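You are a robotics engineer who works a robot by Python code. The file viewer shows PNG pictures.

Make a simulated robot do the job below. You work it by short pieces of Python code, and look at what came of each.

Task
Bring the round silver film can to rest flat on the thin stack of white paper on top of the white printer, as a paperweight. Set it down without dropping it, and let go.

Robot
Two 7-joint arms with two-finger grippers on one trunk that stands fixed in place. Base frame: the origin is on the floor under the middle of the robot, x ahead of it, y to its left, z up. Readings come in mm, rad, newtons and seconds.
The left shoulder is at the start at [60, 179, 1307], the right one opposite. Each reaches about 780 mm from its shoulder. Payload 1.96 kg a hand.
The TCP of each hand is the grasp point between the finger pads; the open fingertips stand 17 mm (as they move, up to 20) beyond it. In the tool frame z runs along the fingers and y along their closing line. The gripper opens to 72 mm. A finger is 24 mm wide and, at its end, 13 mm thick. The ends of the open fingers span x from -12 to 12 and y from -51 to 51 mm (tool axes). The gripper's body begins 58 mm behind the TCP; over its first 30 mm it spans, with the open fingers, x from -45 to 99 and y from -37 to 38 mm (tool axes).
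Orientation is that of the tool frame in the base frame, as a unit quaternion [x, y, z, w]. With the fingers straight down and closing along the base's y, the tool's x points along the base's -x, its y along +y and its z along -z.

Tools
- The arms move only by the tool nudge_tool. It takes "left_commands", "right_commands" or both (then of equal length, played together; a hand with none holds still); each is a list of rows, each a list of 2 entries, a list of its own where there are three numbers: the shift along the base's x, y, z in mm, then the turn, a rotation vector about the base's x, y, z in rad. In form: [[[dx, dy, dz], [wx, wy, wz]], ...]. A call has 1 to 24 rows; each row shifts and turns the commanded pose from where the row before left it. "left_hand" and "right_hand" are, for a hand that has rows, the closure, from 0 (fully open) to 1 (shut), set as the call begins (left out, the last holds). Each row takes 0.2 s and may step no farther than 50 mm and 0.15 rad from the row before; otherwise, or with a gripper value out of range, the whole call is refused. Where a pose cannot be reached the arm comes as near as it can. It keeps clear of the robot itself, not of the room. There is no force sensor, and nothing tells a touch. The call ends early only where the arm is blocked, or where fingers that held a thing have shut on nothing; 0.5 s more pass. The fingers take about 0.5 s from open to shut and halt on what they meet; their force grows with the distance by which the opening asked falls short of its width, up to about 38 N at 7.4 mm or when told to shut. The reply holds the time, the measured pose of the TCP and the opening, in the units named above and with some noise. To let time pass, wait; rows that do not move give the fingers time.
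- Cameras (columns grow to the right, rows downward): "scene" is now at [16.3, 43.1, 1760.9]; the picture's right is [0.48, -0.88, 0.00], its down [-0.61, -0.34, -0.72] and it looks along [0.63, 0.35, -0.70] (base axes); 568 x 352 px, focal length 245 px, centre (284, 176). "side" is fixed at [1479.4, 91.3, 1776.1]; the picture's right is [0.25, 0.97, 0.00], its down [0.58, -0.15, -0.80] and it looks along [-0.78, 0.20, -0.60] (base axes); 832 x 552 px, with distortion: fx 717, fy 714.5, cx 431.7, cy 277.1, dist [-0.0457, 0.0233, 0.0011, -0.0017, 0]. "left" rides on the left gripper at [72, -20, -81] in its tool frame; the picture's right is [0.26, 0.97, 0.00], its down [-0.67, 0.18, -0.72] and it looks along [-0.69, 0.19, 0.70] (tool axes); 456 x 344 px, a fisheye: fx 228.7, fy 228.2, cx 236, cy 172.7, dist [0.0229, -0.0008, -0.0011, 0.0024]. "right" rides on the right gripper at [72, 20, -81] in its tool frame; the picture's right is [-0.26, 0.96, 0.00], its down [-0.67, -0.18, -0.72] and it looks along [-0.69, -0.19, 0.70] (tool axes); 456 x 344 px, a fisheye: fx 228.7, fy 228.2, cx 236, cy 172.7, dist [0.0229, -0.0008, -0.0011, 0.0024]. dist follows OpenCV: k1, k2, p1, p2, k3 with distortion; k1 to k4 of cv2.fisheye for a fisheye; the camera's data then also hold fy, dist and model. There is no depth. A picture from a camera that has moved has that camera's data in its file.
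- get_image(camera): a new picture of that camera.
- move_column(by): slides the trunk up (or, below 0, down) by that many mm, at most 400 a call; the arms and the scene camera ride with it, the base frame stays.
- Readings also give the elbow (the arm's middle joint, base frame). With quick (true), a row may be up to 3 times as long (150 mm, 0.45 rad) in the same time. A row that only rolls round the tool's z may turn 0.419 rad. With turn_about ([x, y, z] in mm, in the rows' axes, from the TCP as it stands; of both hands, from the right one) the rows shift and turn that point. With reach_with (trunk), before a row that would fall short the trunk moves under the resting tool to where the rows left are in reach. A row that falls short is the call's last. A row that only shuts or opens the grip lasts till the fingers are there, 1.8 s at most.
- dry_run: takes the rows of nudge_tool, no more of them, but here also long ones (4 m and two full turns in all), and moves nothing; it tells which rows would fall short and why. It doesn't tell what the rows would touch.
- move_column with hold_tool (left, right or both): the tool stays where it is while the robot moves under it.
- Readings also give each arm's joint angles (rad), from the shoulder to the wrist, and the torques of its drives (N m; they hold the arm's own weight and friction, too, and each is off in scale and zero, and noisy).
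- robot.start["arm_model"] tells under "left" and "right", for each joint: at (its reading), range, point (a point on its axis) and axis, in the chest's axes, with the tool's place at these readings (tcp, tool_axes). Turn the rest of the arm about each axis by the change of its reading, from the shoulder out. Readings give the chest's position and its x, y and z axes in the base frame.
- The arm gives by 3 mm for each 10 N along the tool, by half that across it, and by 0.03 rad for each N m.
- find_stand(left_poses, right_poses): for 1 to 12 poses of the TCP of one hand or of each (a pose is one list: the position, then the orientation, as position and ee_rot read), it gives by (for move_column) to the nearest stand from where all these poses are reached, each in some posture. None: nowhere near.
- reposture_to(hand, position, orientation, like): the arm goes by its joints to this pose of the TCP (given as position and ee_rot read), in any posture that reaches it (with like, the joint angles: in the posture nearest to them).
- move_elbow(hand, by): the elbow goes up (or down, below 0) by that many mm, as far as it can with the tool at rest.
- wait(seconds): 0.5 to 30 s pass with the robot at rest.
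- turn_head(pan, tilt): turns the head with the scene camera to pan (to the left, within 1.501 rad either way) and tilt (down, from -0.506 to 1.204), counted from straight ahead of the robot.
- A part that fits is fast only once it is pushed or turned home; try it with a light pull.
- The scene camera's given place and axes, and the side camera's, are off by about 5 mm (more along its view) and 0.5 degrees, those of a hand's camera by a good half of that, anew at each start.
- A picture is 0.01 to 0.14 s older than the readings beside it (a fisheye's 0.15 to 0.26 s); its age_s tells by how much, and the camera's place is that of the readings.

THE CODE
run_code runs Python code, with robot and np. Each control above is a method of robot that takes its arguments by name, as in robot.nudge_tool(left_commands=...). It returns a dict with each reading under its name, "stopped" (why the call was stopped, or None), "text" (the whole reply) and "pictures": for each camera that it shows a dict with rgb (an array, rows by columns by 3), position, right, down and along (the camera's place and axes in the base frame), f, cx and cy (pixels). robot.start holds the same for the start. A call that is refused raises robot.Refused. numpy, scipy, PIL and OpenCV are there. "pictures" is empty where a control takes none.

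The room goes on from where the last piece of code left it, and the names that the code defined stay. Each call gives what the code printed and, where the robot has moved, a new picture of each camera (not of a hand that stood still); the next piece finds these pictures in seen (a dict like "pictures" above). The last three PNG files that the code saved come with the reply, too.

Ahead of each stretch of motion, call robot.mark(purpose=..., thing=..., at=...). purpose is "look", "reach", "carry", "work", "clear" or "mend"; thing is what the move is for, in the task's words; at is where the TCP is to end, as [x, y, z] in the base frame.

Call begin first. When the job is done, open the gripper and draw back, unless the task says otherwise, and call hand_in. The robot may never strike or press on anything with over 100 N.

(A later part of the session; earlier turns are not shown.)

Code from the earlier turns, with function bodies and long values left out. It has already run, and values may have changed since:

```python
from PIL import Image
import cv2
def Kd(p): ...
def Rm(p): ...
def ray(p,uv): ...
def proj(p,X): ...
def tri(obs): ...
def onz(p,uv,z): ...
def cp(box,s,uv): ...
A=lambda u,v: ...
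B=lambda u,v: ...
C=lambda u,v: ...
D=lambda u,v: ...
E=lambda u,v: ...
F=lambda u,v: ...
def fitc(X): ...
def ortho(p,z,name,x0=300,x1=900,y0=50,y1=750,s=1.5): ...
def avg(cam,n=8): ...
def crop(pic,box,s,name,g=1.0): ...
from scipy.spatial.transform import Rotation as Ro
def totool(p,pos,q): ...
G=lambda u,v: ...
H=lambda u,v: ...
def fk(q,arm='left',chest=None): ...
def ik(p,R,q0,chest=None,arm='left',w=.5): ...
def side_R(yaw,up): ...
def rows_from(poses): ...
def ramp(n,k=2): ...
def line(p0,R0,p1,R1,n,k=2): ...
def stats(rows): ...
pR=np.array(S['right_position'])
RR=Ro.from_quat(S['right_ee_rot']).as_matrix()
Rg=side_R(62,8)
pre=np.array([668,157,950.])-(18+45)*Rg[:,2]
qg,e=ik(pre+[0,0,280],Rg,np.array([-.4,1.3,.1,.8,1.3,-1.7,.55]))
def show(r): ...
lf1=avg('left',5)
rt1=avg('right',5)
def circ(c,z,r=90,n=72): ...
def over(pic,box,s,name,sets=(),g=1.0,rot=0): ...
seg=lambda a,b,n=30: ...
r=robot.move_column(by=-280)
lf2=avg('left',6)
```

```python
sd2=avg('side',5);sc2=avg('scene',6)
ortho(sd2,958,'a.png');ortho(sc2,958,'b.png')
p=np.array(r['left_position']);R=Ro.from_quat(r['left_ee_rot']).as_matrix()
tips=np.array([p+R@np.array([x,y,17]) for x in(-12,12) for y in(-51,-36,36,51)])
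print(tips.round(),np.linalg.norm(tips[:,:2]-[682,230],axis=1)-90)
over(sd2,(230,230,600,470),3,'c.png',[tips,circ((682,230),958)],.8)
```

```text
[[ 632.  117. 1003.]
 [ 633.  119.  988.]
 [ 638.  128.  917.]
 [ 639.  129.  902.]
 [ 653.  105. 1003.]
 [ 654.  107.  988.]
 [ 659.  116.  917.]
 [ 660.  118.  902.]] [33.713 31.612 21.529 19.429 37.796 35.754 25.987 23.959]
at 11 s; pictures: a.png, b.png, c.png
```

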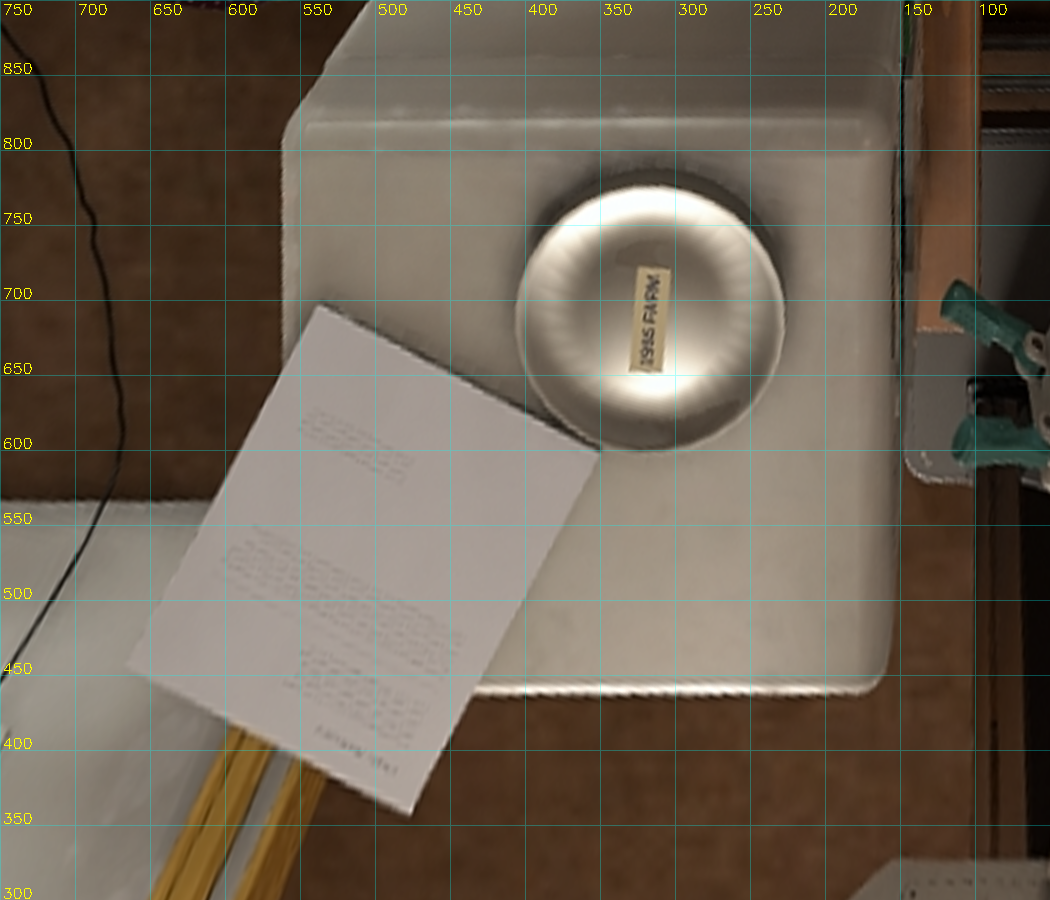

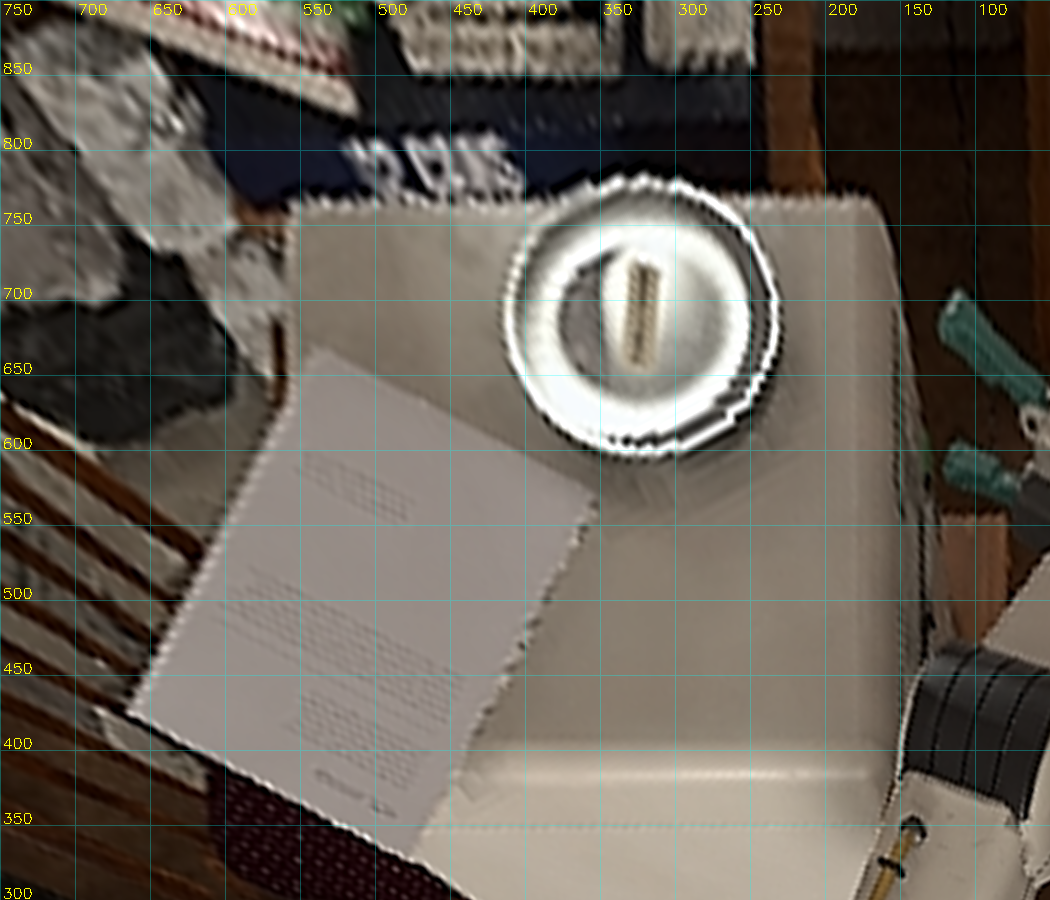

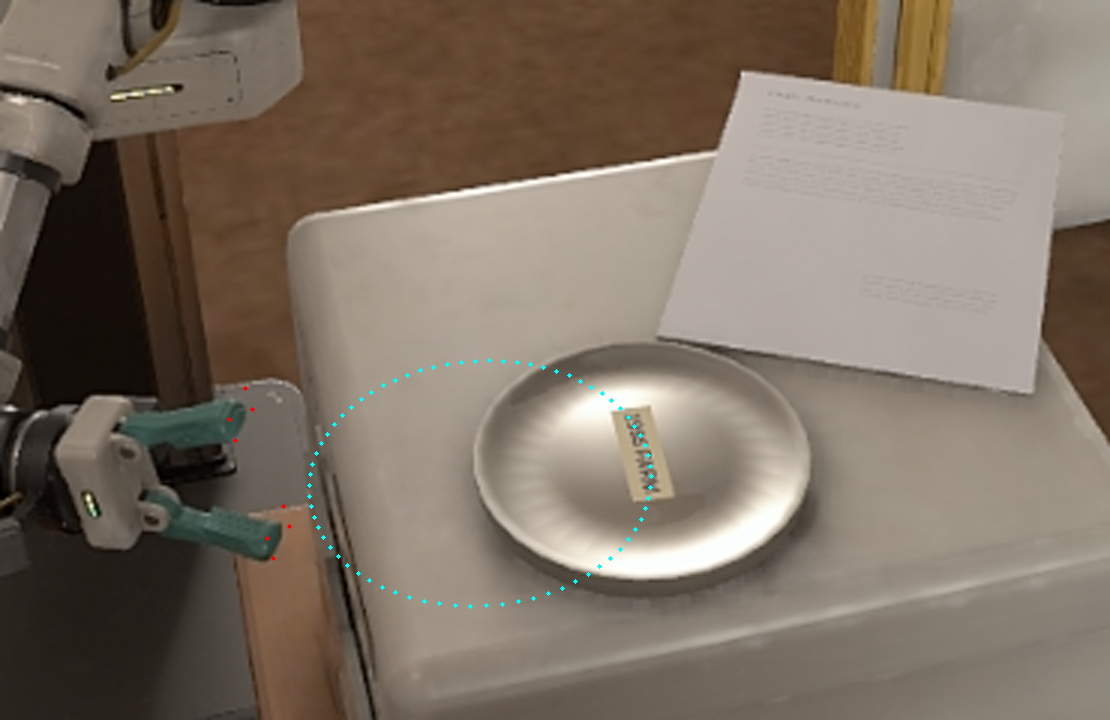

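```python
def finger_pts(sign,opening=72):
    # points on one finger, tool frame
    a=np.radians(19-(72-opening)*0.51)
    d=np.array([0,np.sin(a),np.cos(a)]);n=np.array([0,np.cos(a),-np.sin(a)])
    b=a-np.radians(19);v=np.array([20,59.]);nose=np.array([0,24+v[0]*np.cos(b)+v[1]*np.sin(b),-49-v[0]*np.sin(b)+v[1]*np.cos(b)])
    P=[]
    for s in np.r_[np.arange(-60,0,2.),0,2,4,5.5,6.5,7]:
        k=np.sqrt(max(0,1-(max(s,0)/7)**2))
        for t in np.linspace(0,2*np.pi,24,endpoint=False):
            cx=np.sign(np.cos(t))*abs(np.cos(t))**.7;sy=np.sign(np.sin(t))*abs(np.sin(t))**.7
            P.append(nose+s*d+k*(11*cx*np.array([1,0,0])+7*sy*n))
    return np.array(P)*[1,sign,1]
body=np.array([[x,y,z] for x in np.linspace(-45,99,9) for y in(-38,0,38) for z in(-58,-88,-120)]+[[50*np.cos(t),50*np.sin(t),z] for t in np.linspace(0,6.28,12) for z in(-140,-188,-235)])
def d_box(X,lo,hi):
    d=np.maximum(np.array(lo)-X,X-np.array(hi));return np.linalg.norm(np.maximum(d,0),axis=1)+np.minimum(d.max(1),0)
def d_can(X,c,z0=942,z1=958):
    d=np.c_[np.linalg.norm(X[:,:2]-c,axis=1)-90,np.maximum(z0-X[:,2],X[:,2]-z1)];return np.linalg.norm(np.maximum(d,0),axis=1)+np.minimum(d.max(1),0)
pc=np.array([511.5,516.]);pu=np.array([.887,-.462]);pv=np.array([.462,.887])
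def d_paper(X): return d_box(np.c_[(X[:,:2]-pc)@pu,(X[:,:2]-pc)@pv,X[:,2]],(-139.5,-108,942),(139.5,108,946))
d_pr=lambda X:d_box(X,(405,159,645),(803,585,942))
def check(path,q,chest,c,opening=72):
    Fp=np.r_[finger_pts(1,opening),finger_pts(-1,opening)]
    for p,R in path:
        q,e=ik(p,R,q,chest,w=2);pts=fk(q,'left',chest)[2]
        X=p+Fp@R.T;Bd=p+body@R.T;fa=np.r_[seg(pts[3],pts[4]),seg(pts[4],pts[5])]
        print(p.round(),q.round(2),round(e,1),'fing pr/can/pap %.0f %.0f %.0f'%(d_pr(X).min(),d_can(X,c).min(),d_paper(X).min()),'body %.0f %.0f %.0f'%(d_pr(Bd).min(),d_can(Bd,c).min(),d_paper(Bd).min()),'fore %.0f'%(d_pr(fa).min()-50))
    return q
def bez(Pts,R0,R1,n,k=2,r0=0,r1=1):
    from scipy.special import comb
    Pts=np.array(Pts,float);m=len(Pts)-1;t=np.linspace(0,1,400)
    X=sum(comb(m,i)*(t**i*(1-t)**(m-i))[:,None]*Pts[i] for i in range(m+1))
    L=np.r_[0,np.cumsum(np.linalg.norm(np.diff(X,axis=0),axis=1))];L/=L[-1]
    rv=Ro.from_matrix(R1@R0.T).as_rotvec()
    return [(np.array([np.interp(s,L,X[:,i]) for i in range(3)]),Ro.from_rotvec(np.clip((s-r0)/(r1-r0),0,1)*rv).as_matrix()@R0) for s in ramp(n,k)]
def cur(r): return np.array(r['left_position']),Ro.from_quat(r['left_ee_rot']).as_matrix()
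c=np.array([688,318.]);cg=np.array([675,214.]);u=(cg-c)/np.linalg.norm(cg-c)
Rh=side_R(43,-30);Fl=finger_pts(1)@Rh.T;print('lowest',Fl[:,2].min())
zt=947.5-Fl[:,2].min();low=Fl[Fl[:,2]+zt<=958];s=low[:,:2]@u;cpt=low[s>s.max()-1].mean(0);print(zt,cpt)
hook=np.r_[c-90*u-cpt[:2],zt];hook0=hook-np.r_[12*u,0];print(hook,hook0)
p,R=cur(r)
path=bez([p,p+[0,10,135],hook0+[0,10,95],hook0],R,Rh,13,2,0,.8)
ch=np.array(r['chest position'])
qq=check(path,np.array(r['left_joint angles']),ch,c)
rows1=rows_from(path);print(stats(rows1))
p2=line(hook0,Rh,hook+np.r_[cg-c,0],Rh,10);check(p2[::3],qq,ch,c)
print(robot.dry_run(left_commands=rows1+rows_from(p2))['text'])
```

```text
lowest -50.09683938518019
997.5968393851801 [-11.12  -21.922 -40.092]
[710.283 429.227 997.597] [711.771 441.135 997.597]
[638. 103. 950.] [-0.39  1.28  0.13  0.91  1.32 -1.67  0.59] 0.0 fing pr/can/pap 34 113 240 body 81 180 281 fore 117
[638. 105. 963.] [-0.38  1.22  0.15  0.97  1.32 -1.65  0.59] 0.0 fing pr/can/pap 33 109 237 body 79 176 277 fore 126
[640. 114. 986.] [-0.34  1.1   0.17  1.07  1.33 -1.6   0.57] 0.0 fing pr/can/pap 25 99 228 body 70 166 267 fore 135
[ 645.  140. 1014.] [-0.27  0.96  0.19  1.19  1.35 -1.49  0.54] 0.0 fing pr/can/pap 22 77 209 body 56 143 243 fore 137
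[ 652.  173. 1034.] [-0.18  0.86  0.21  1.27  1.37 -1.37  0.5 ] 0.0 fing pr/can/pap 40 54 186 body 61 120 215 fore 127
[ 660.  208. 1047.] [-0.09  0.78  0.22  1.31  1.4  -1.23  0.44] 0.0 fing pr/can/pap 53 41 162 body 77 100 187 fore 118
[ 667.  245. 1056.] [ 0.    0.73  0.24  1.32  1.44 -1.09  0.36] 0.0 fing pr/can/pap 61 45 141 body 89 88 160 fore 118
[ 676.  282. 1060.] [ 0.1   0.71  0.25  1.29  1.5  -0.96  0.26] 0.0 fing pr/can/pap 66 50 124 body 97 85 136 fore 127
[ 684.  320. 1061.] [ 0.21  0.72  0.28  1.23  1.59 -0.84  0.11] 0.0 fing pr/can/pap 68 52 113 body 104 89 118 fore 140
[ 692.  357. 1058.] [ 0.32  0.76  0.34  1.14  1.7  -0.75 -0.08] 0.0 fing pr/can/pap 65 49 103 body 107 91 109 fore 150
[ 700.  394. 1049.] [ 0.41  0.85  0.41  1.01  1.81 -0.7  -0.28] 0.0 fing pr/can/pap 57 41 90 body 103 87 101 fore 151
[ 708.  427. 1031.] [ 0.45  0.94  0.41  0.9   1.82 -0.66 -0.35] 0.0 fing pr/can/pap 39 24 73 body 85 69 82 fore 133
[ 711.  440. 1010.] [ 0.45  1.    0.4   0.86  1.81 -0.62 -0.34] 0.0 fing pr/can/pap 18 16 61 body 64 48 61 fore 112
[712. 441. 998.] [ 0.45  1.02  0.38  0.87  1.78 -0.6  -0.3 ] 0.0 fing pr/can/pap 6 10 57 body 52 36 48 fore 100
(np.float64(38.515218158213045), np.float64(0.08397403842848969), np.float64(422.57206094404825), np.float64(0.7389715381707083))
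[712. 441. 998.] [ 0.45  1.02  0.38  0.87  1.78 -0.6  -0.3 ] 0.0 fing pr/can/pap 6 10 57 body 52 36 48 fore 100
[708. 412. 998.] [ 0.41  0.95  0.35  0.98  1.74 -0.62 -0.19] 0.0 fing pr/can/pap 6 -8 67 body 52 36 51 fore 100
[703. 369. 998.] [ 0.34  0.88  0.33  1.1   1.68 -0.67 -0.06] 0.0 fing pr/can/pap 6 -8 81 body 52 36 58 fore 100
[698. 330. 998.] [ 0.27  0.84  0.33  1.17  1.66 -0.72  0.03] 0.0 fing pr/can/pap 6 -8 95 body 52 36 70 fore 100
every row is in reach
at 11 s; pictures: scene, side
```

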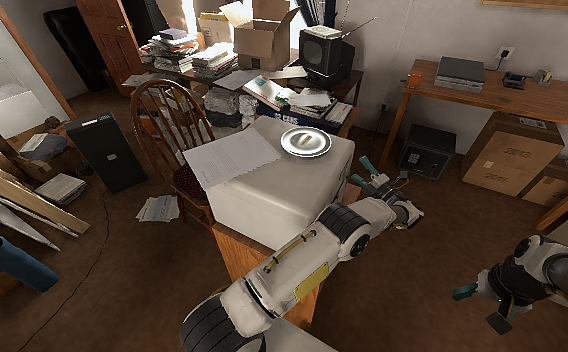

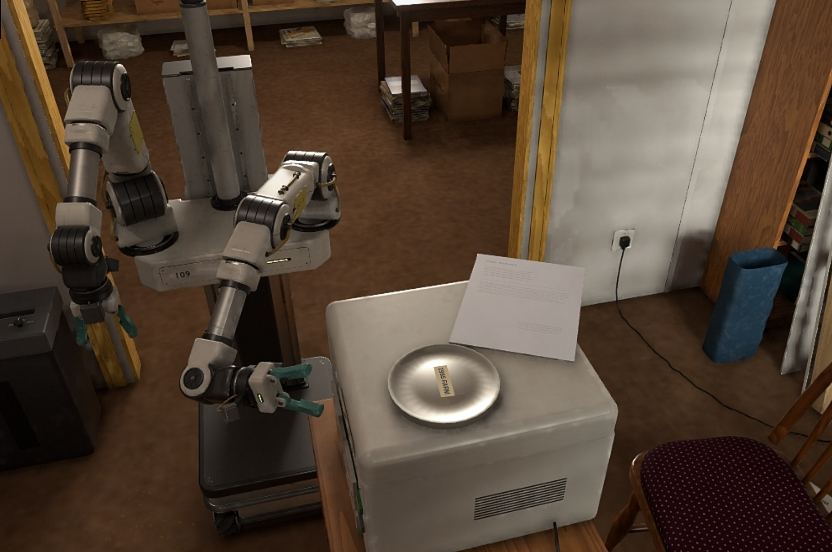

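```python
robot.mark(purpose='reach',thing='round silver film can',at=[float(v) for v in hook0])
r=robot.nudge_tool(left_commands=rows1);show(r)
lf3=avg('left',4);sd3=avg('side',3)
p,R=cur(r)
Fp=p+finger_pts(1)[-24*7::3]@R.T
over(lf3,(156,44,456,344),3,'a.png',[circ(c,958),Fp],.8,rot=-1)
over(sd3,(340,250,600,450),4,'b.png',[circ(c,958)],.8)
```

```text
stopped None
time 14.2
left_position [711.4, 439.2, 994.5]
left_ee_rot [0.794, -0.345, 0.2, -0.458]
left_grip_width 72.2
left_joint angles [0.44, 1.004, 0.367, 0.89, 1.773, -0.606, -0.278]
left_joint torques [0.14, -17.8, 1.33, -6.83, -0.58, 0.2, 0.04]
left_elbow [286.8, 272.4, 1146.0]
right_position [377.2, -233.2, 929.9]
chest position [1.9, 0.3, 1027.8]
at 14 s; pictures: scene, left, side, a.png, b.png
```

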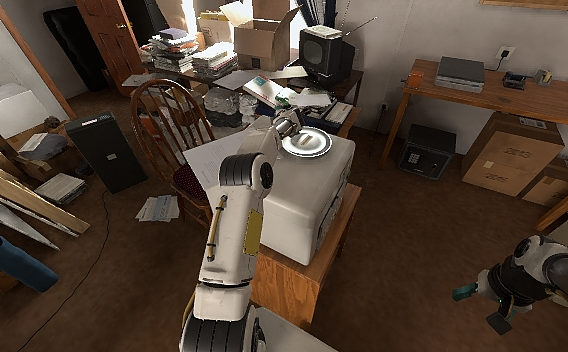

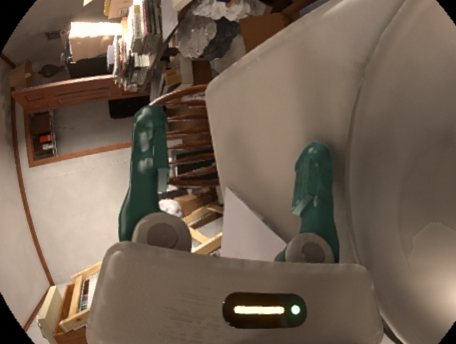

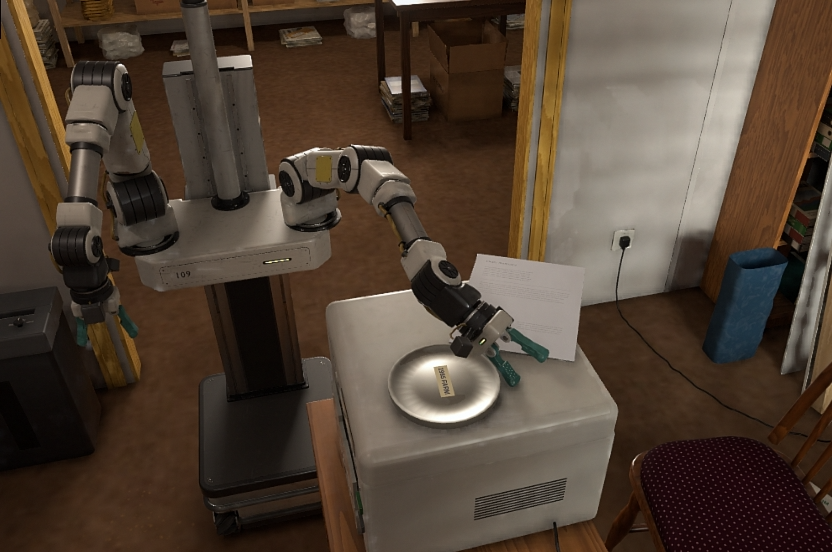

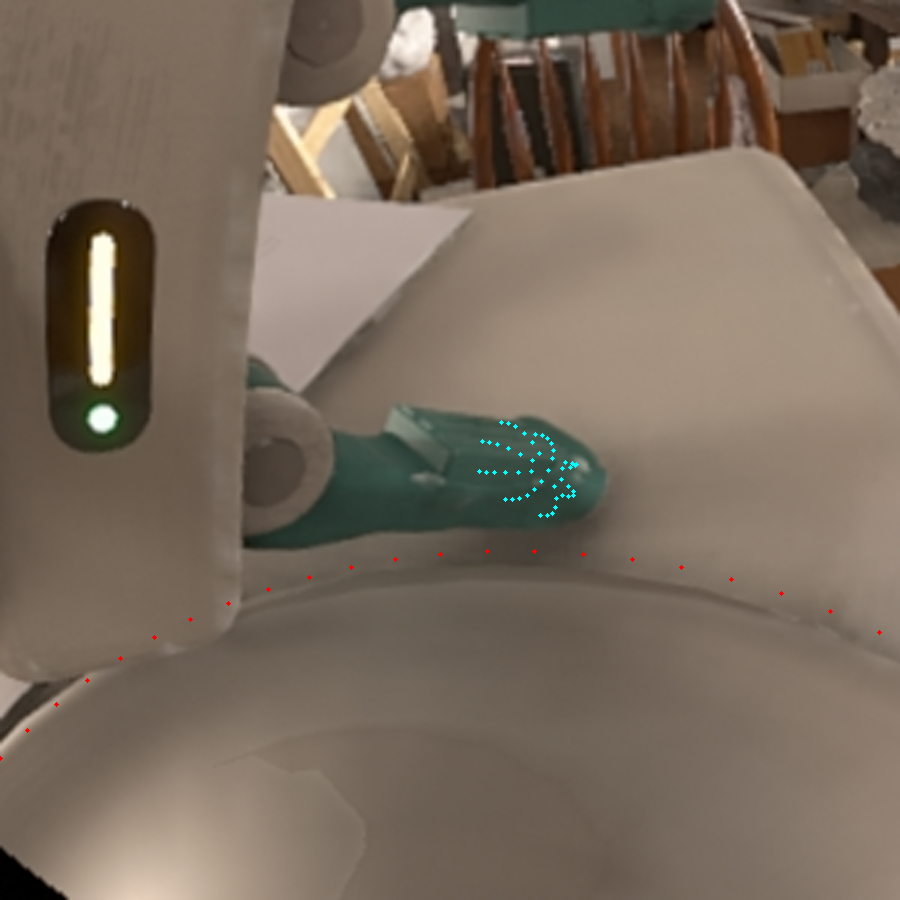

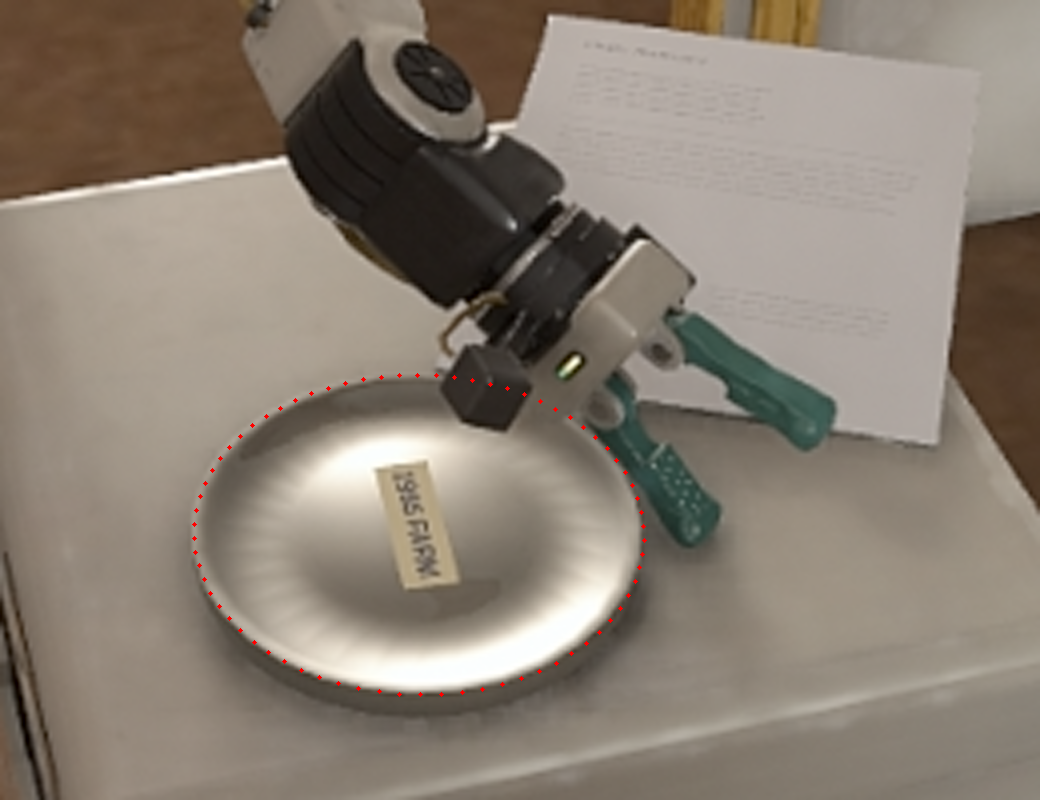

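```python
robot.mark(purpose='work',thing='round silver film can (slide it over the printer edge)',at=[698,330,997])
p,R=cur(r)
rows=rows_from(line(p,R,p+np.r_[88*u,0],R,8,1));rows[0][0][2]=1.5
r=robot.nudge_tool(left_commands=rows);show(r)
lf4=avg('left',4);sd4=avg('side',3)
ortho(sd4,958,'a.png',550,830,100,450,3)
```

```text
stopped None
time 16.1
left_position [701.3, 351.8, 998.2]
left_ee_rot [0.794, -0.346, 0.199, -0.459]
left_grip_width 71.4
left_joint angles [0.307, 0.85, 0.328, 1.147, 1.667, -0.698, -0.01]
left_joint torques [-0.04, -16.29, 1.91, -5.71, -0.48, 0.15, 0.06]
left_elbow [277.7, 237.6, 1181.4]
right_position [377.1, -233.4, 929.8]
chest position [1.8, 0.1, 1027.8]
at 16 s; pictures: scene, left, side, a.png
```

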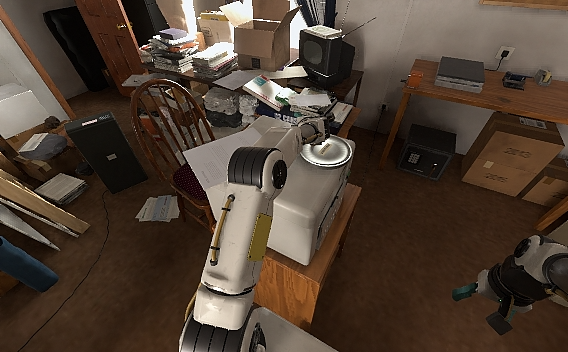

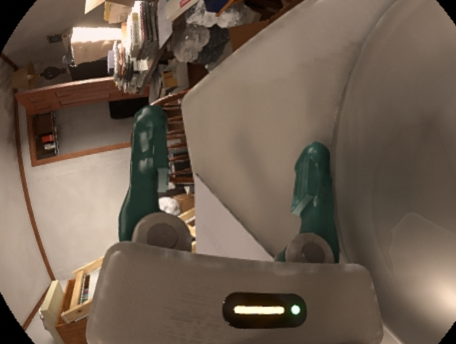

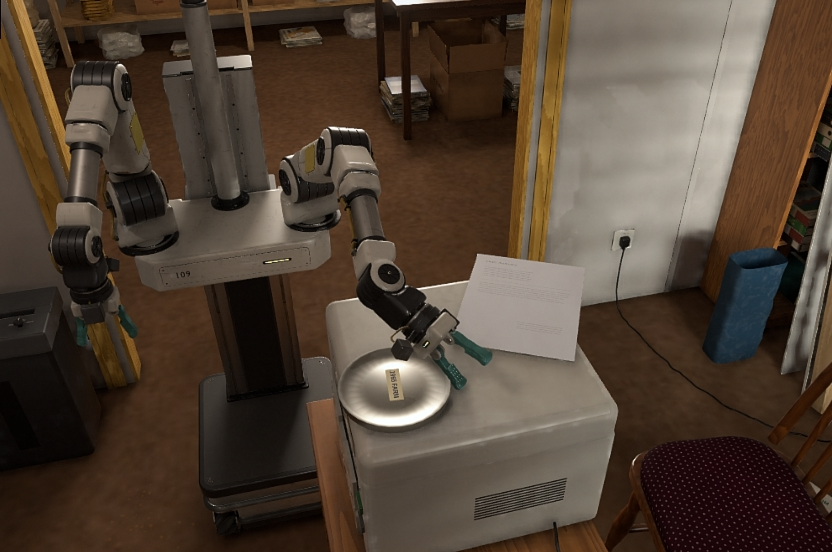

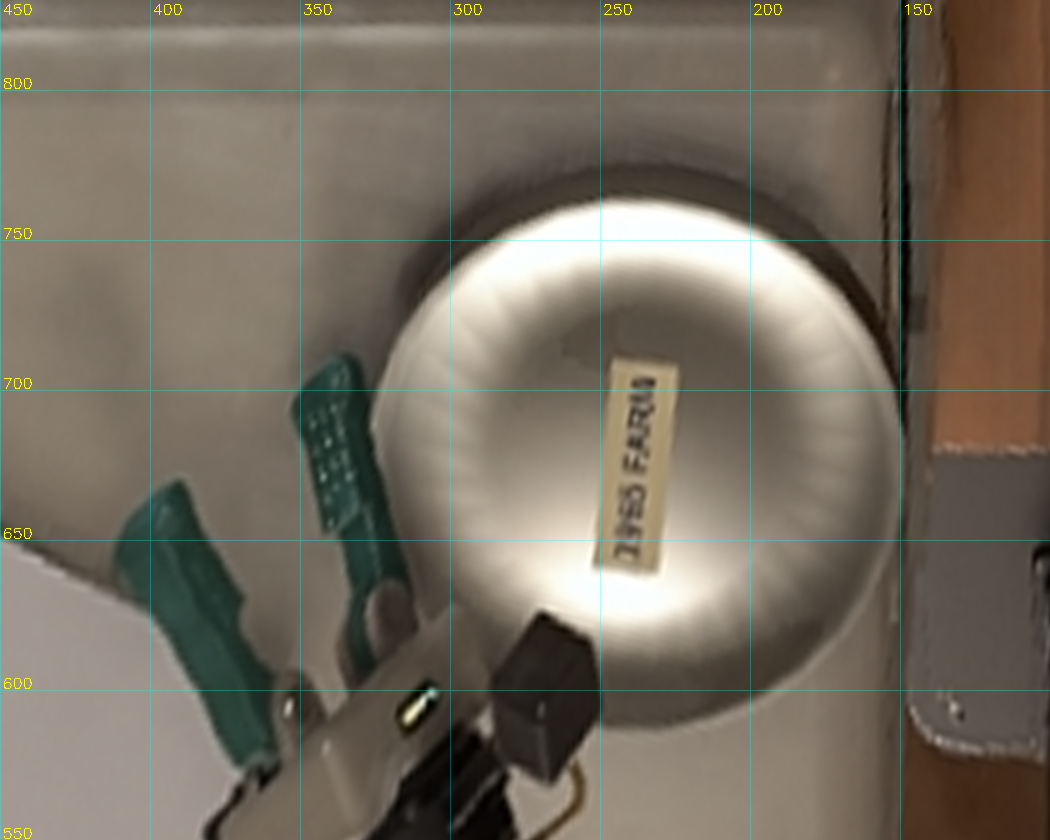

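```python
p,R=cur(r)
u2=np.array([-.17,-.985]);pe=p+np.r_[24.5*u2,0]
c=np.array([670.3,214.])
Rg=side_R(66,8);tipg=np.array([656,149,950.])
pre=tipg-(18+48)*Rg[:,2];pre[2]=948
pa=line(p,R,pe,R,3,1)
pb=bez([pe,pe+[2,12,75],pe+[-15,-60,70],pre+[-2,-15,135],pre],R,Rg,11,2,.15,.95)
check(pb,np.array(r['left_joint angles']),ch,c)
rows=rows_from(pa);rowsb=rows_from(pb);print(stats(rowsb))
print(robot.dry_run(left_commands=rows+rowsb)['text'])
```

```text
[697. 328. 998.] [ 0.27  0.84  0.33  1.18  1.65 -0.73  0.03] 0.0 fing pr/can/pap 6 2 95 body 52 36 71 fore 100
[ 697.  329. 1011.] [ 0.28  0.82  0.34  1.17  1.68 -0.74 -0.01] 0.0 fing pr/can/pap 19 11 98 body 65 49 80 fore 113
[ 695.  322. 1036.] [ 0.28  0.78  0.37  1.15  1.73 -0.77 -0.08] 0.0 fing pr/can/pap 44 29 107 body 90 74 103 fore 138
[ 687.  290. 1055.] [ 0.2   0.73  0.35  1.2   1.67 -0.87  0.03] 0.0 fing pr/can/pap 63 47 125 body 104 88 133 fore 148
[ 677.  253. 1061.] [ 0.09  0.72  0.32  1.25  1.57 -1.    0.18] 0.0 fing pr/can/pap 68 52 144 body 103 86 160 fore 141
[ 666.  215. 1060.] [-0.02  0.74  0.29  1.26  1.5  -1.15  0.29] 0.0 fing pr/can/pap 66 50 166 body 97 80 190 fore 141
[ 656.  178. 1054.] [-0.13  0.8   0.26  1.24  1.45 -1.31  0.37] 0.0 fing pr/can/pap 60 44 190 body 87 70 220 fore 148
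[ 646.  142. 1041.] [-0.24  0.89  0.23  1.17  1.42 -1.46  0.43] 0.0 fing pr/can/pap 49 32 213 body 81 68 250 fore 159
[ 637.  112. 1020.] [-0.33  1.02  0.2   1.07  1.39 -1.59  0.48] 0.0 fing pr/can/pap 43 12 234 body 86 78 276 fore 158
[631.  92. 987.] [-0.4   1.19  0.16  0.92  1.37 -1.7   0.51] 0.0 fing pr/can/pap 46 17 247 body 96 91 294 fore 142
[629.  89. 961.] [-0.42  1.31  0.14  0.8   1.35 -1.74  0.52] 0.0 fing pr/can/pap 48 28 250 body 100 97 298 fore 124
[629.  89. 948.] [-0.42  1.35  0.14  0.77  1.35 -1.74  0.53] 0.0 fing pr/can/pap 47 37 251 body 99 98 299 fore 117
(np.float64(39.050558370860095), np.float64(0.10709900184623176), np.float64(349.6698325455489), np.float64(0.7711128132928682))
every row is in reach
at 16 s; pictures: scene, side
```

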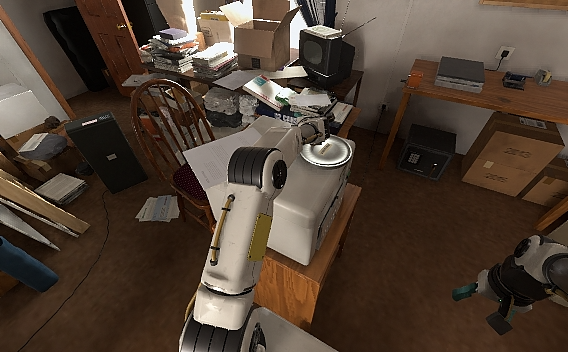

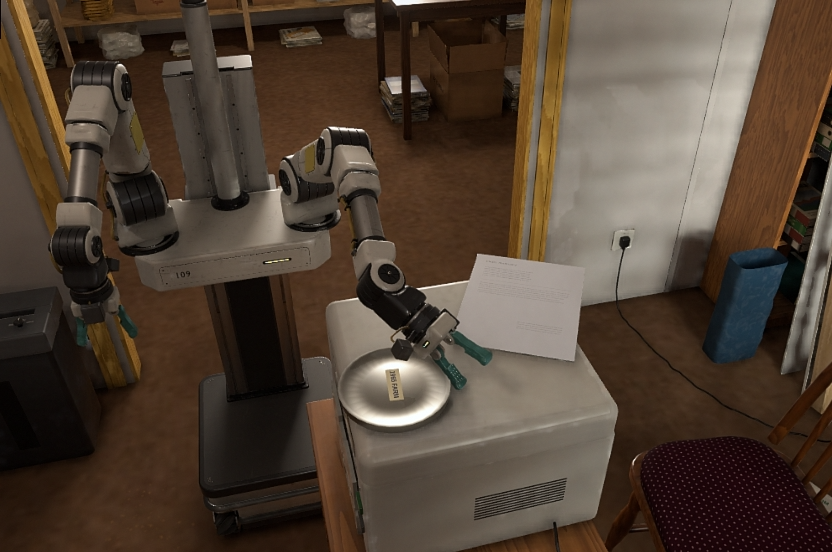

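```python
robot.mark(purpose='work',thing='round silver film can (slide it over the printer edge)',at=[float(v) for v in pe])
r=robot.nudge_tool(left_commands=rows);show(r)
p,R=cur(r)
pb=bez([p,p+[2,12,70],p+[-15,-70,60],pre+[-10,-45,135],pre],R,Rg,11,2,.15,.95)
check(pb,np.array(r['left_joint angles']),ch,c,45)
robot.mark(purpose='reach',thing='round silver film can',at=[float(v) for v in tipg-18*Rg[:,2]])
r=robot.nudge_tool(left_commands=rows_from(pb),left_hand=0.42);show(r)
lf5=avg('left',5);sd5=avg('side',3)
ortho(sd5,958,'a.png',550,830,50,400,3)
over(lf5,(100,0,400,270),4,'b.png',[circ(c,958),circ(c,942)],.7,rot=-1)
print(lf5['position'])
```

```text
stopped None
time 17.1
left_position [696.3, 329.5, 998.0]
left_ee_rot [0.795, -0.344, 0.2, -0.458]
left_grip_width 71.4
left_joint angles [0.271, 0.826, 0.328, 1.192, 1.651, -0.731, 0.042]
left_joint torques [-0.82, -14.08, 2.29, -5.76, -0.23, 0.1, 0.04]
left_elbow [273.1, 229.3, 1187.2]
right_position [376.9, -233.3, 929.9]
chest position [2.4, 0.4, 1027.6]
[696. 330. 998.] [ 0.28  0.83  0.33  1.19  1.65 -0.72  0.04] 0.0 fing pr/can/pap 17 14 97 body 52 36 70 fore 100
[ 696.  330. 1011.] [ 0.29  0.82  0.34  1.17  1.68 -0.73 -0.01] 0.0 fing pr/can/pap 30 25 102 body 65 49 79 fore 113
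[ 694.  320. 1035.] [ 0.28  0.78  0.37  1.17  1.72 -0.77 -0.06] 0.0 fing pr/can/pap 54 40 114 body 89 73 102 fore 137
[ 685.  285. 1051.] [ 0.2   0.73  0.35  1.22  1.66 -0.87  0.05] 0.0 fing pr/can/pap 69 53 131 body 100 84 132 fore 143
[ 675.  247. 1056.] [ 0.08  0.72  0.32  1.26  1.56 -1.01  0.2 ] 0.0 fing pr/can/pap 75 59 149 body 98 81 161 fore 137
[ 665.  209. 1056.] [-0.03  0.75  0.29  1.27  1.5  -1.16  0.31] 0.0 fing pr/can/pap 75 59 172 body 93 76 193 fore 140
[ 654.  171. 1051.] [-0.15  0.81  0.26  1.23  1.45 -1.32  0.38] 0.0 fing pr/can/pap 71 55 196 body 85 69 225 fore 151
[ 644.  134. 1041.] [-0.25  0.9   0.24  1.16  1.42 -1.48  0.43] 0.0 fing pr/can/pap 63 46 222 body 86 74 258 fore 164
[ 634.  102. 1021.] [-0.35  1.03  0.21  1.05  1.4  -1.61  0.47] 0.0 fing pr/can/pap 60 30 244 body 96 88 286 fore 164
[629.  84. 987.] [-0.41  1.2   0.17  0.9   1.37 -1.71  0.5 ] 0.0 fing pr/can/pap 55 24 254 body 104 99 302 fore 144
[629.  86. 961.] [-0.43  1.32  0.14  0.79  1.36 -1.75  0.51] 0.0 fing pr/can/pap 50 22 251 body 103 100 301 fore 124
[629.  89. 948.] [-0.42  1.35  0.14  0.77  1.36 -1.74  0.53] 0.0 fing pr/can/pap 46 25 249 body 99 98 299 fore 117
stopped None
time 20.4
left_position [630.2, 90.2, 948.2]
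left_ee_rot [-0.642, 0.137, -0.157, 0.738]
left_grip_width 41.9
left_joint angles [-0.435, 1.342, 0.117, 0.775, 1.375, -1.738, 0.529]
left_joint torques [0.27, -17.46, -0.65, -5.87, -0.96, -0.68, 0.0]
left_elbow [301.7, 64.5, 1055.1]
right_position [377.9, -234.9, 928.1]
chest position [1.4, -0.4, 1026.4]
[663.1 -15.5 956.2]
at 20 s; pictures: scene, left, side, a.png, b.png
```

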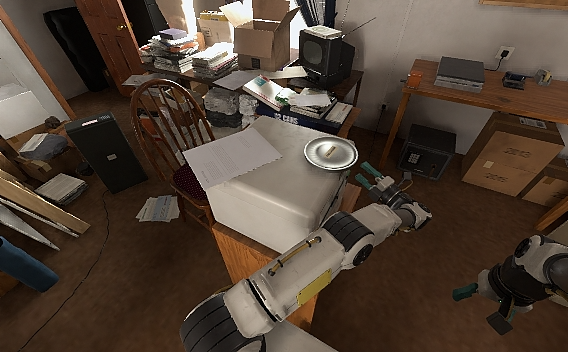

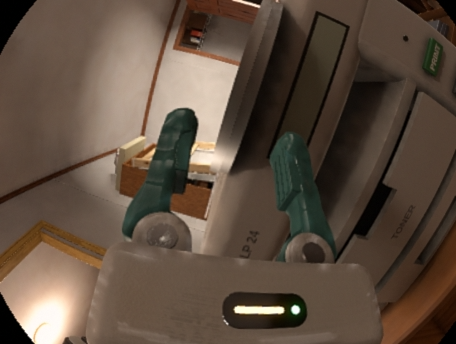

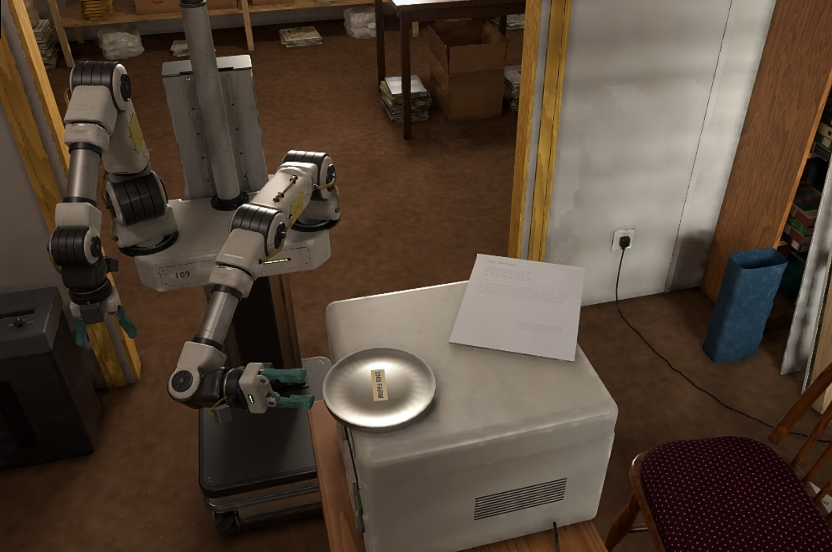

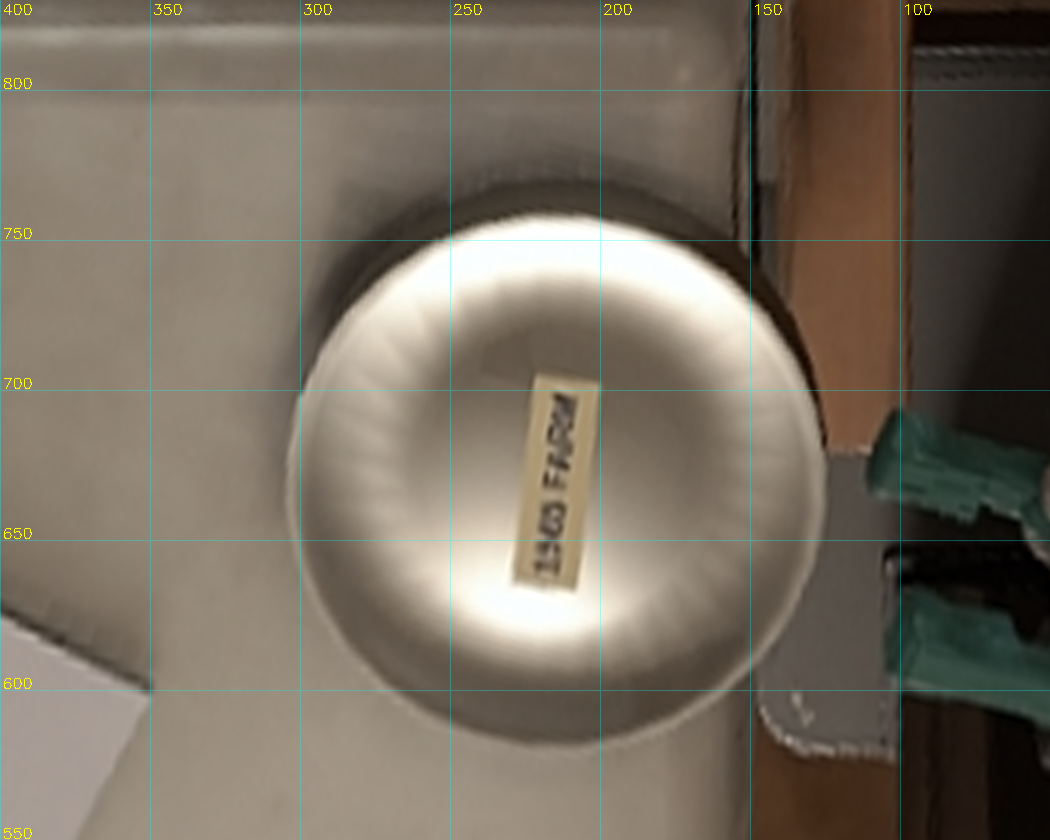

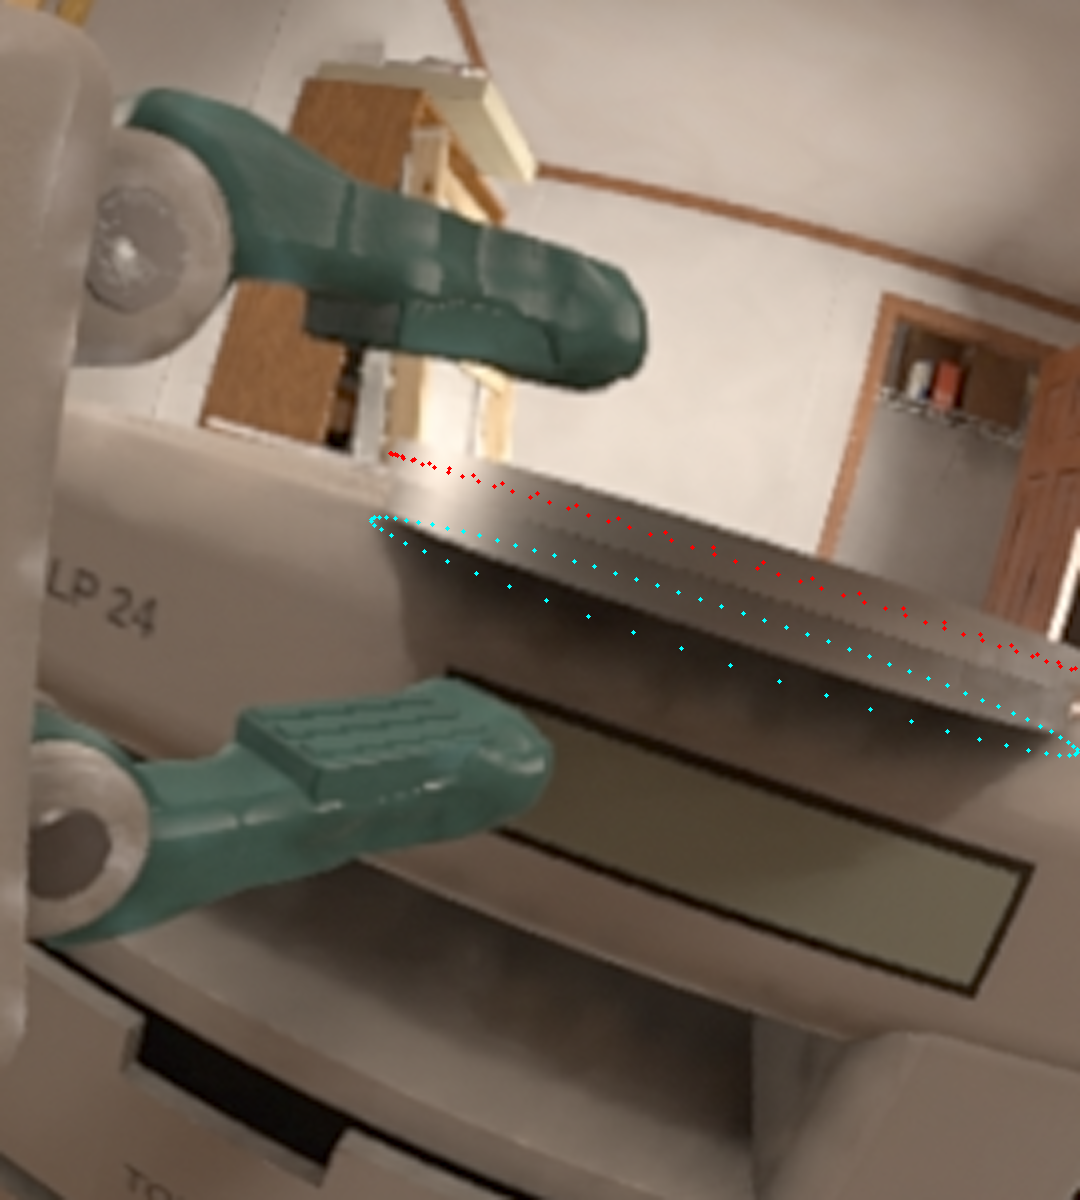

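```python
p,R=cur(r)
g=np.array([649,132.3,949.3])
r=robot.nudge_tool(left_commands=rows_from(line(p,R,g,Rg,4,1)));show(r)
lf6=avg('left',5);sd6=avg('side',3)
ortho(sd6,958,'a.png',550,830,50,400,3)
over(lf6,(100,0,400,270),4,'b.png',[],.6,rot=-1)
```

```text
stopped None
time 21.5
left_position [649.0, 131.2, 949.9]
left_ee_rot [-0.642, 0.137, -0.157, 0.738]
left_grip_width 41.9
left_joint angles [-0.36, 1.332, 0.099, 0.791, 1.351, -1.663, 0.545]
left_joint torques [0.68, -17.82, -0.79, -5.9, -0.98, -0.63, -0.01]
left_elbow [313.6, 82.5, 1057.5]
right_position [377.9, -234.8, 928.1]
chest position [1.5, -0.3, 1026.4]
at 22 s; pictures: scene, left, side, a.png, b.png
```

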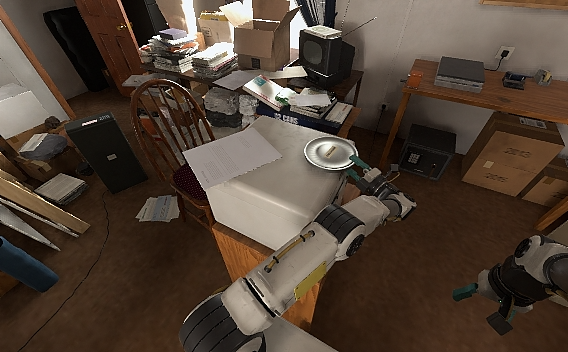

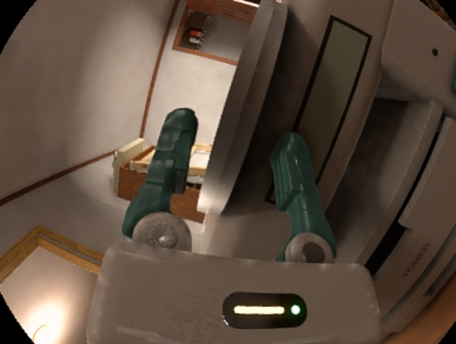

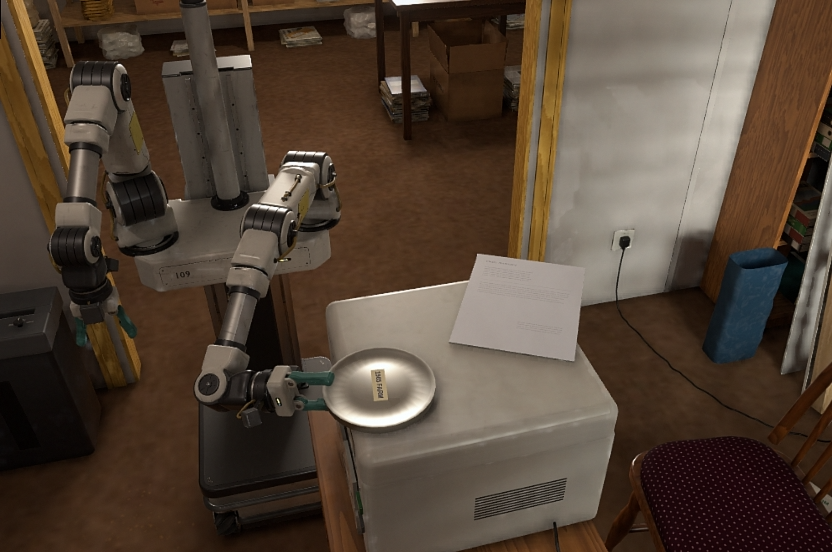

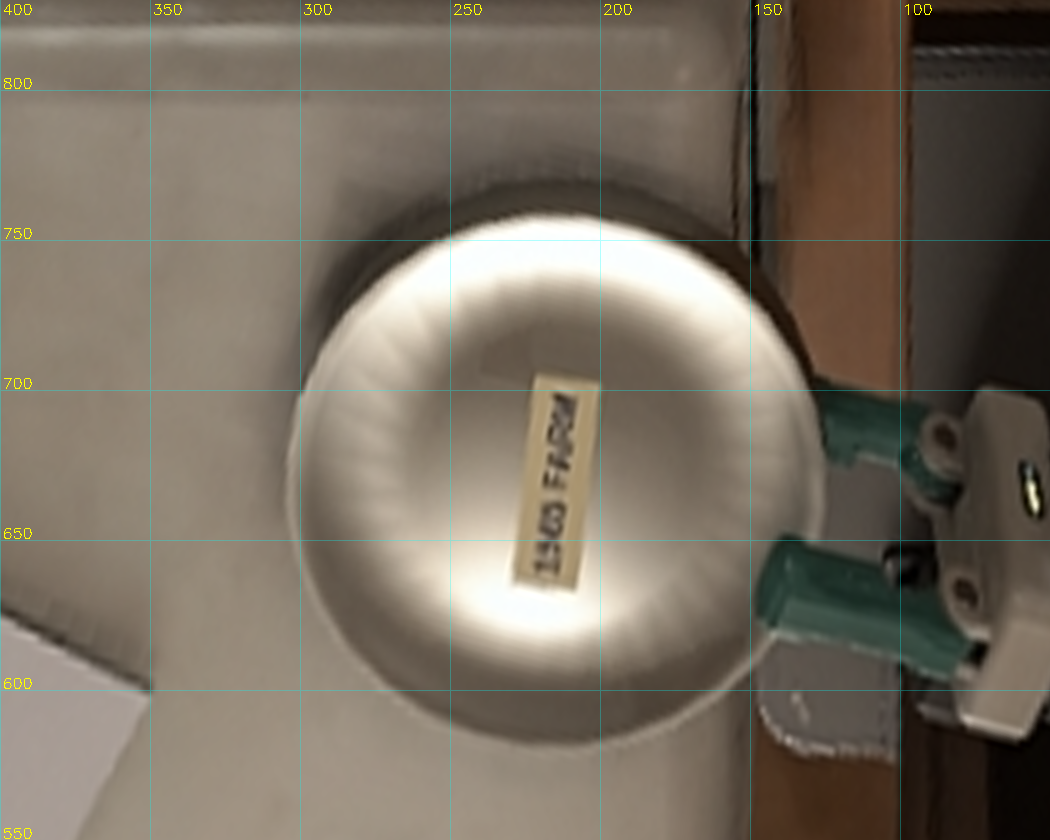

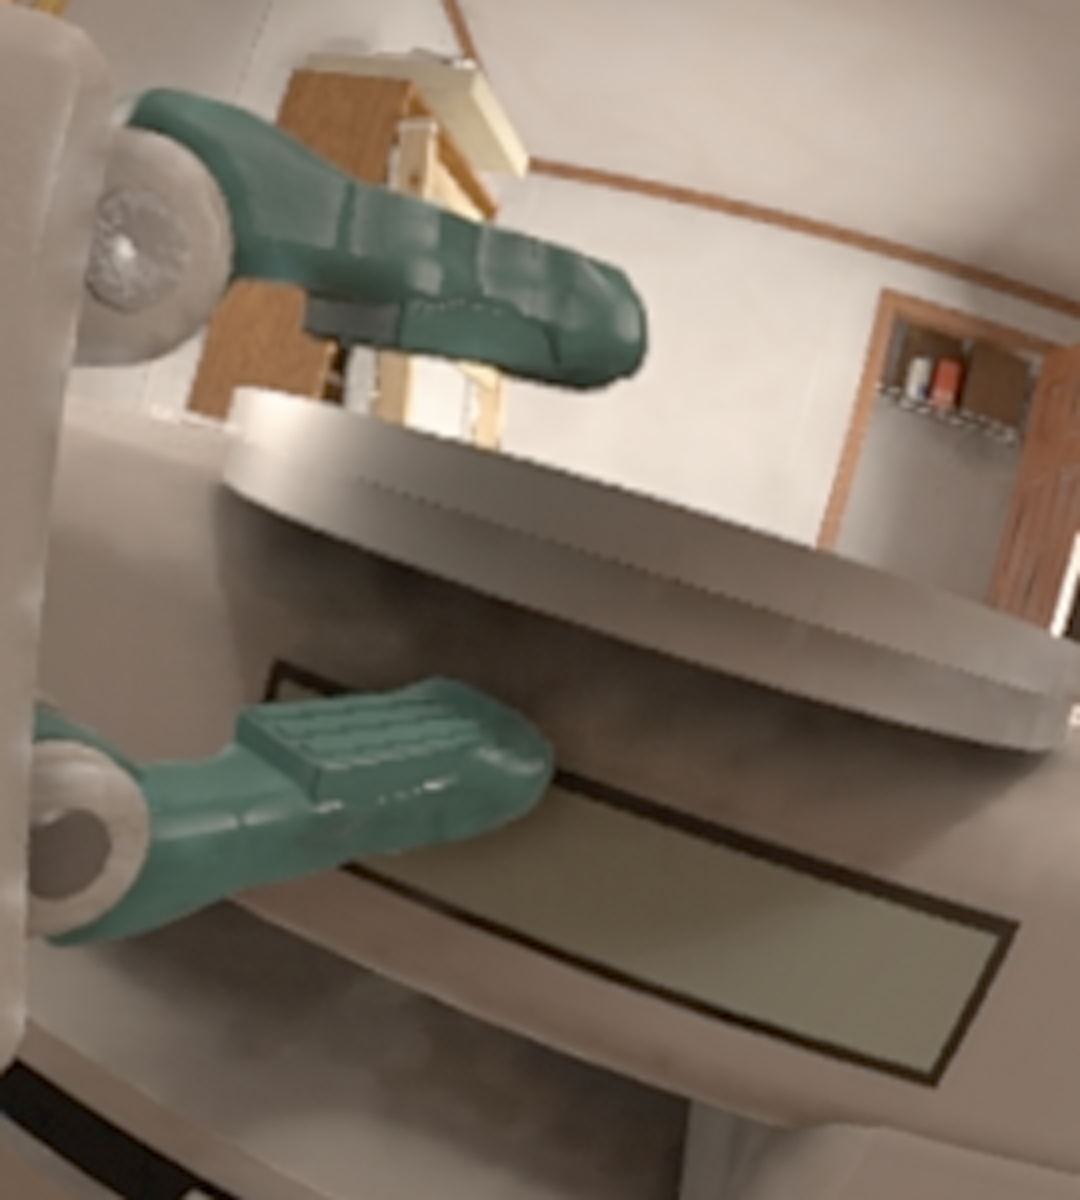

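```python
Z=[[0,0,0],[0,0,0]]
r=robot.nudge_tool(left_commands=[[[1.7,3.8,-0.5],[0,0,0]]],left_hand=0.62);show(r)
r=robot.nudge_tool(left_commands=[Z],left_hand=1.0);show(r)
rg=r
lf7=avg('left',4);sd7=avg('side',3)
over(lf7,(100,0,400,270),4,'a.png',[],.6,rot=-1)
if 10<r['left_grip_width']<24:
    p,R=cur(r)
    robot.mark(purpose='carry',thing='round silver film can',at=[383,433,954])
    r=robot.nudge_tool(left_commands=rows_from(line(p,R,p+[-3,-2,35],R,4,1)));show(r)
    lf8=avg('left',4)
    over(lf8,(100,0,400,270),4,'b.png',[],.6,rot=-1)
ortho(sd7,958,'c.png',550,830,50,400,3)
```

```text
stopped None
time 22.4
left_position [650.2, 135.0, 949.4]
left_ee_rot [-0.642, 0.137, -0.157, 0.738]
left_grip_width 27.7
left_joint angles [-0.353, 1.328, 0.098, 0.798, 1.347, -1.656, 0.546]
left_joint torques [0.01, -17.31, -0.63, -6.15, -0.97, -0.73, 0.01]
left_elbow [314.3, 81.2, 1061.2]
right_position [377.9, -234.8, 928.1]
chest position [1.5, -0.3, 1026.4]
stopped None
time 23.6
left_position [649.9, 135.7, 951.4]
left_ee_rot [-0.64, 0.136, -0.157, 0.739]
left_grip_width 16.4
left_joint angles [-0.353, 1.328, 0.098, 0.792, 1.346, -1.658, 0.545]
left_joint torques [0.16, -13.71, 0.33, -4.25, 0.07, -0.12, -0.05]
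left_elbow [314.3, 81.2, 1061.2]
right_position [377.6, -234.9, 928.1]
chest position [0.9, -0.5, 1026.5]
stopped None
time 24.9
left_position [648.5, 132.2, 983.2]
left_ee_rot [-0.641, 0.138, -0.156, 0.738]
left_grip_width 16.4
left_joint angles [-0.351, 1.227, 0.105, 0.873, 1.347, -1.663, 0.517]
left_joint torques [0.16, -18.42, -1.24, -6.82, -1.43, -1.03, -0.06]
left_elbow [308.2, 85.4, 1084.1]
right_position [378.0, -234.8, 928.1]
chest position [1.7, -0.3, 1026.4]
at 25 s; pictures: scene, left, side, a.png, b.png, c.png
```

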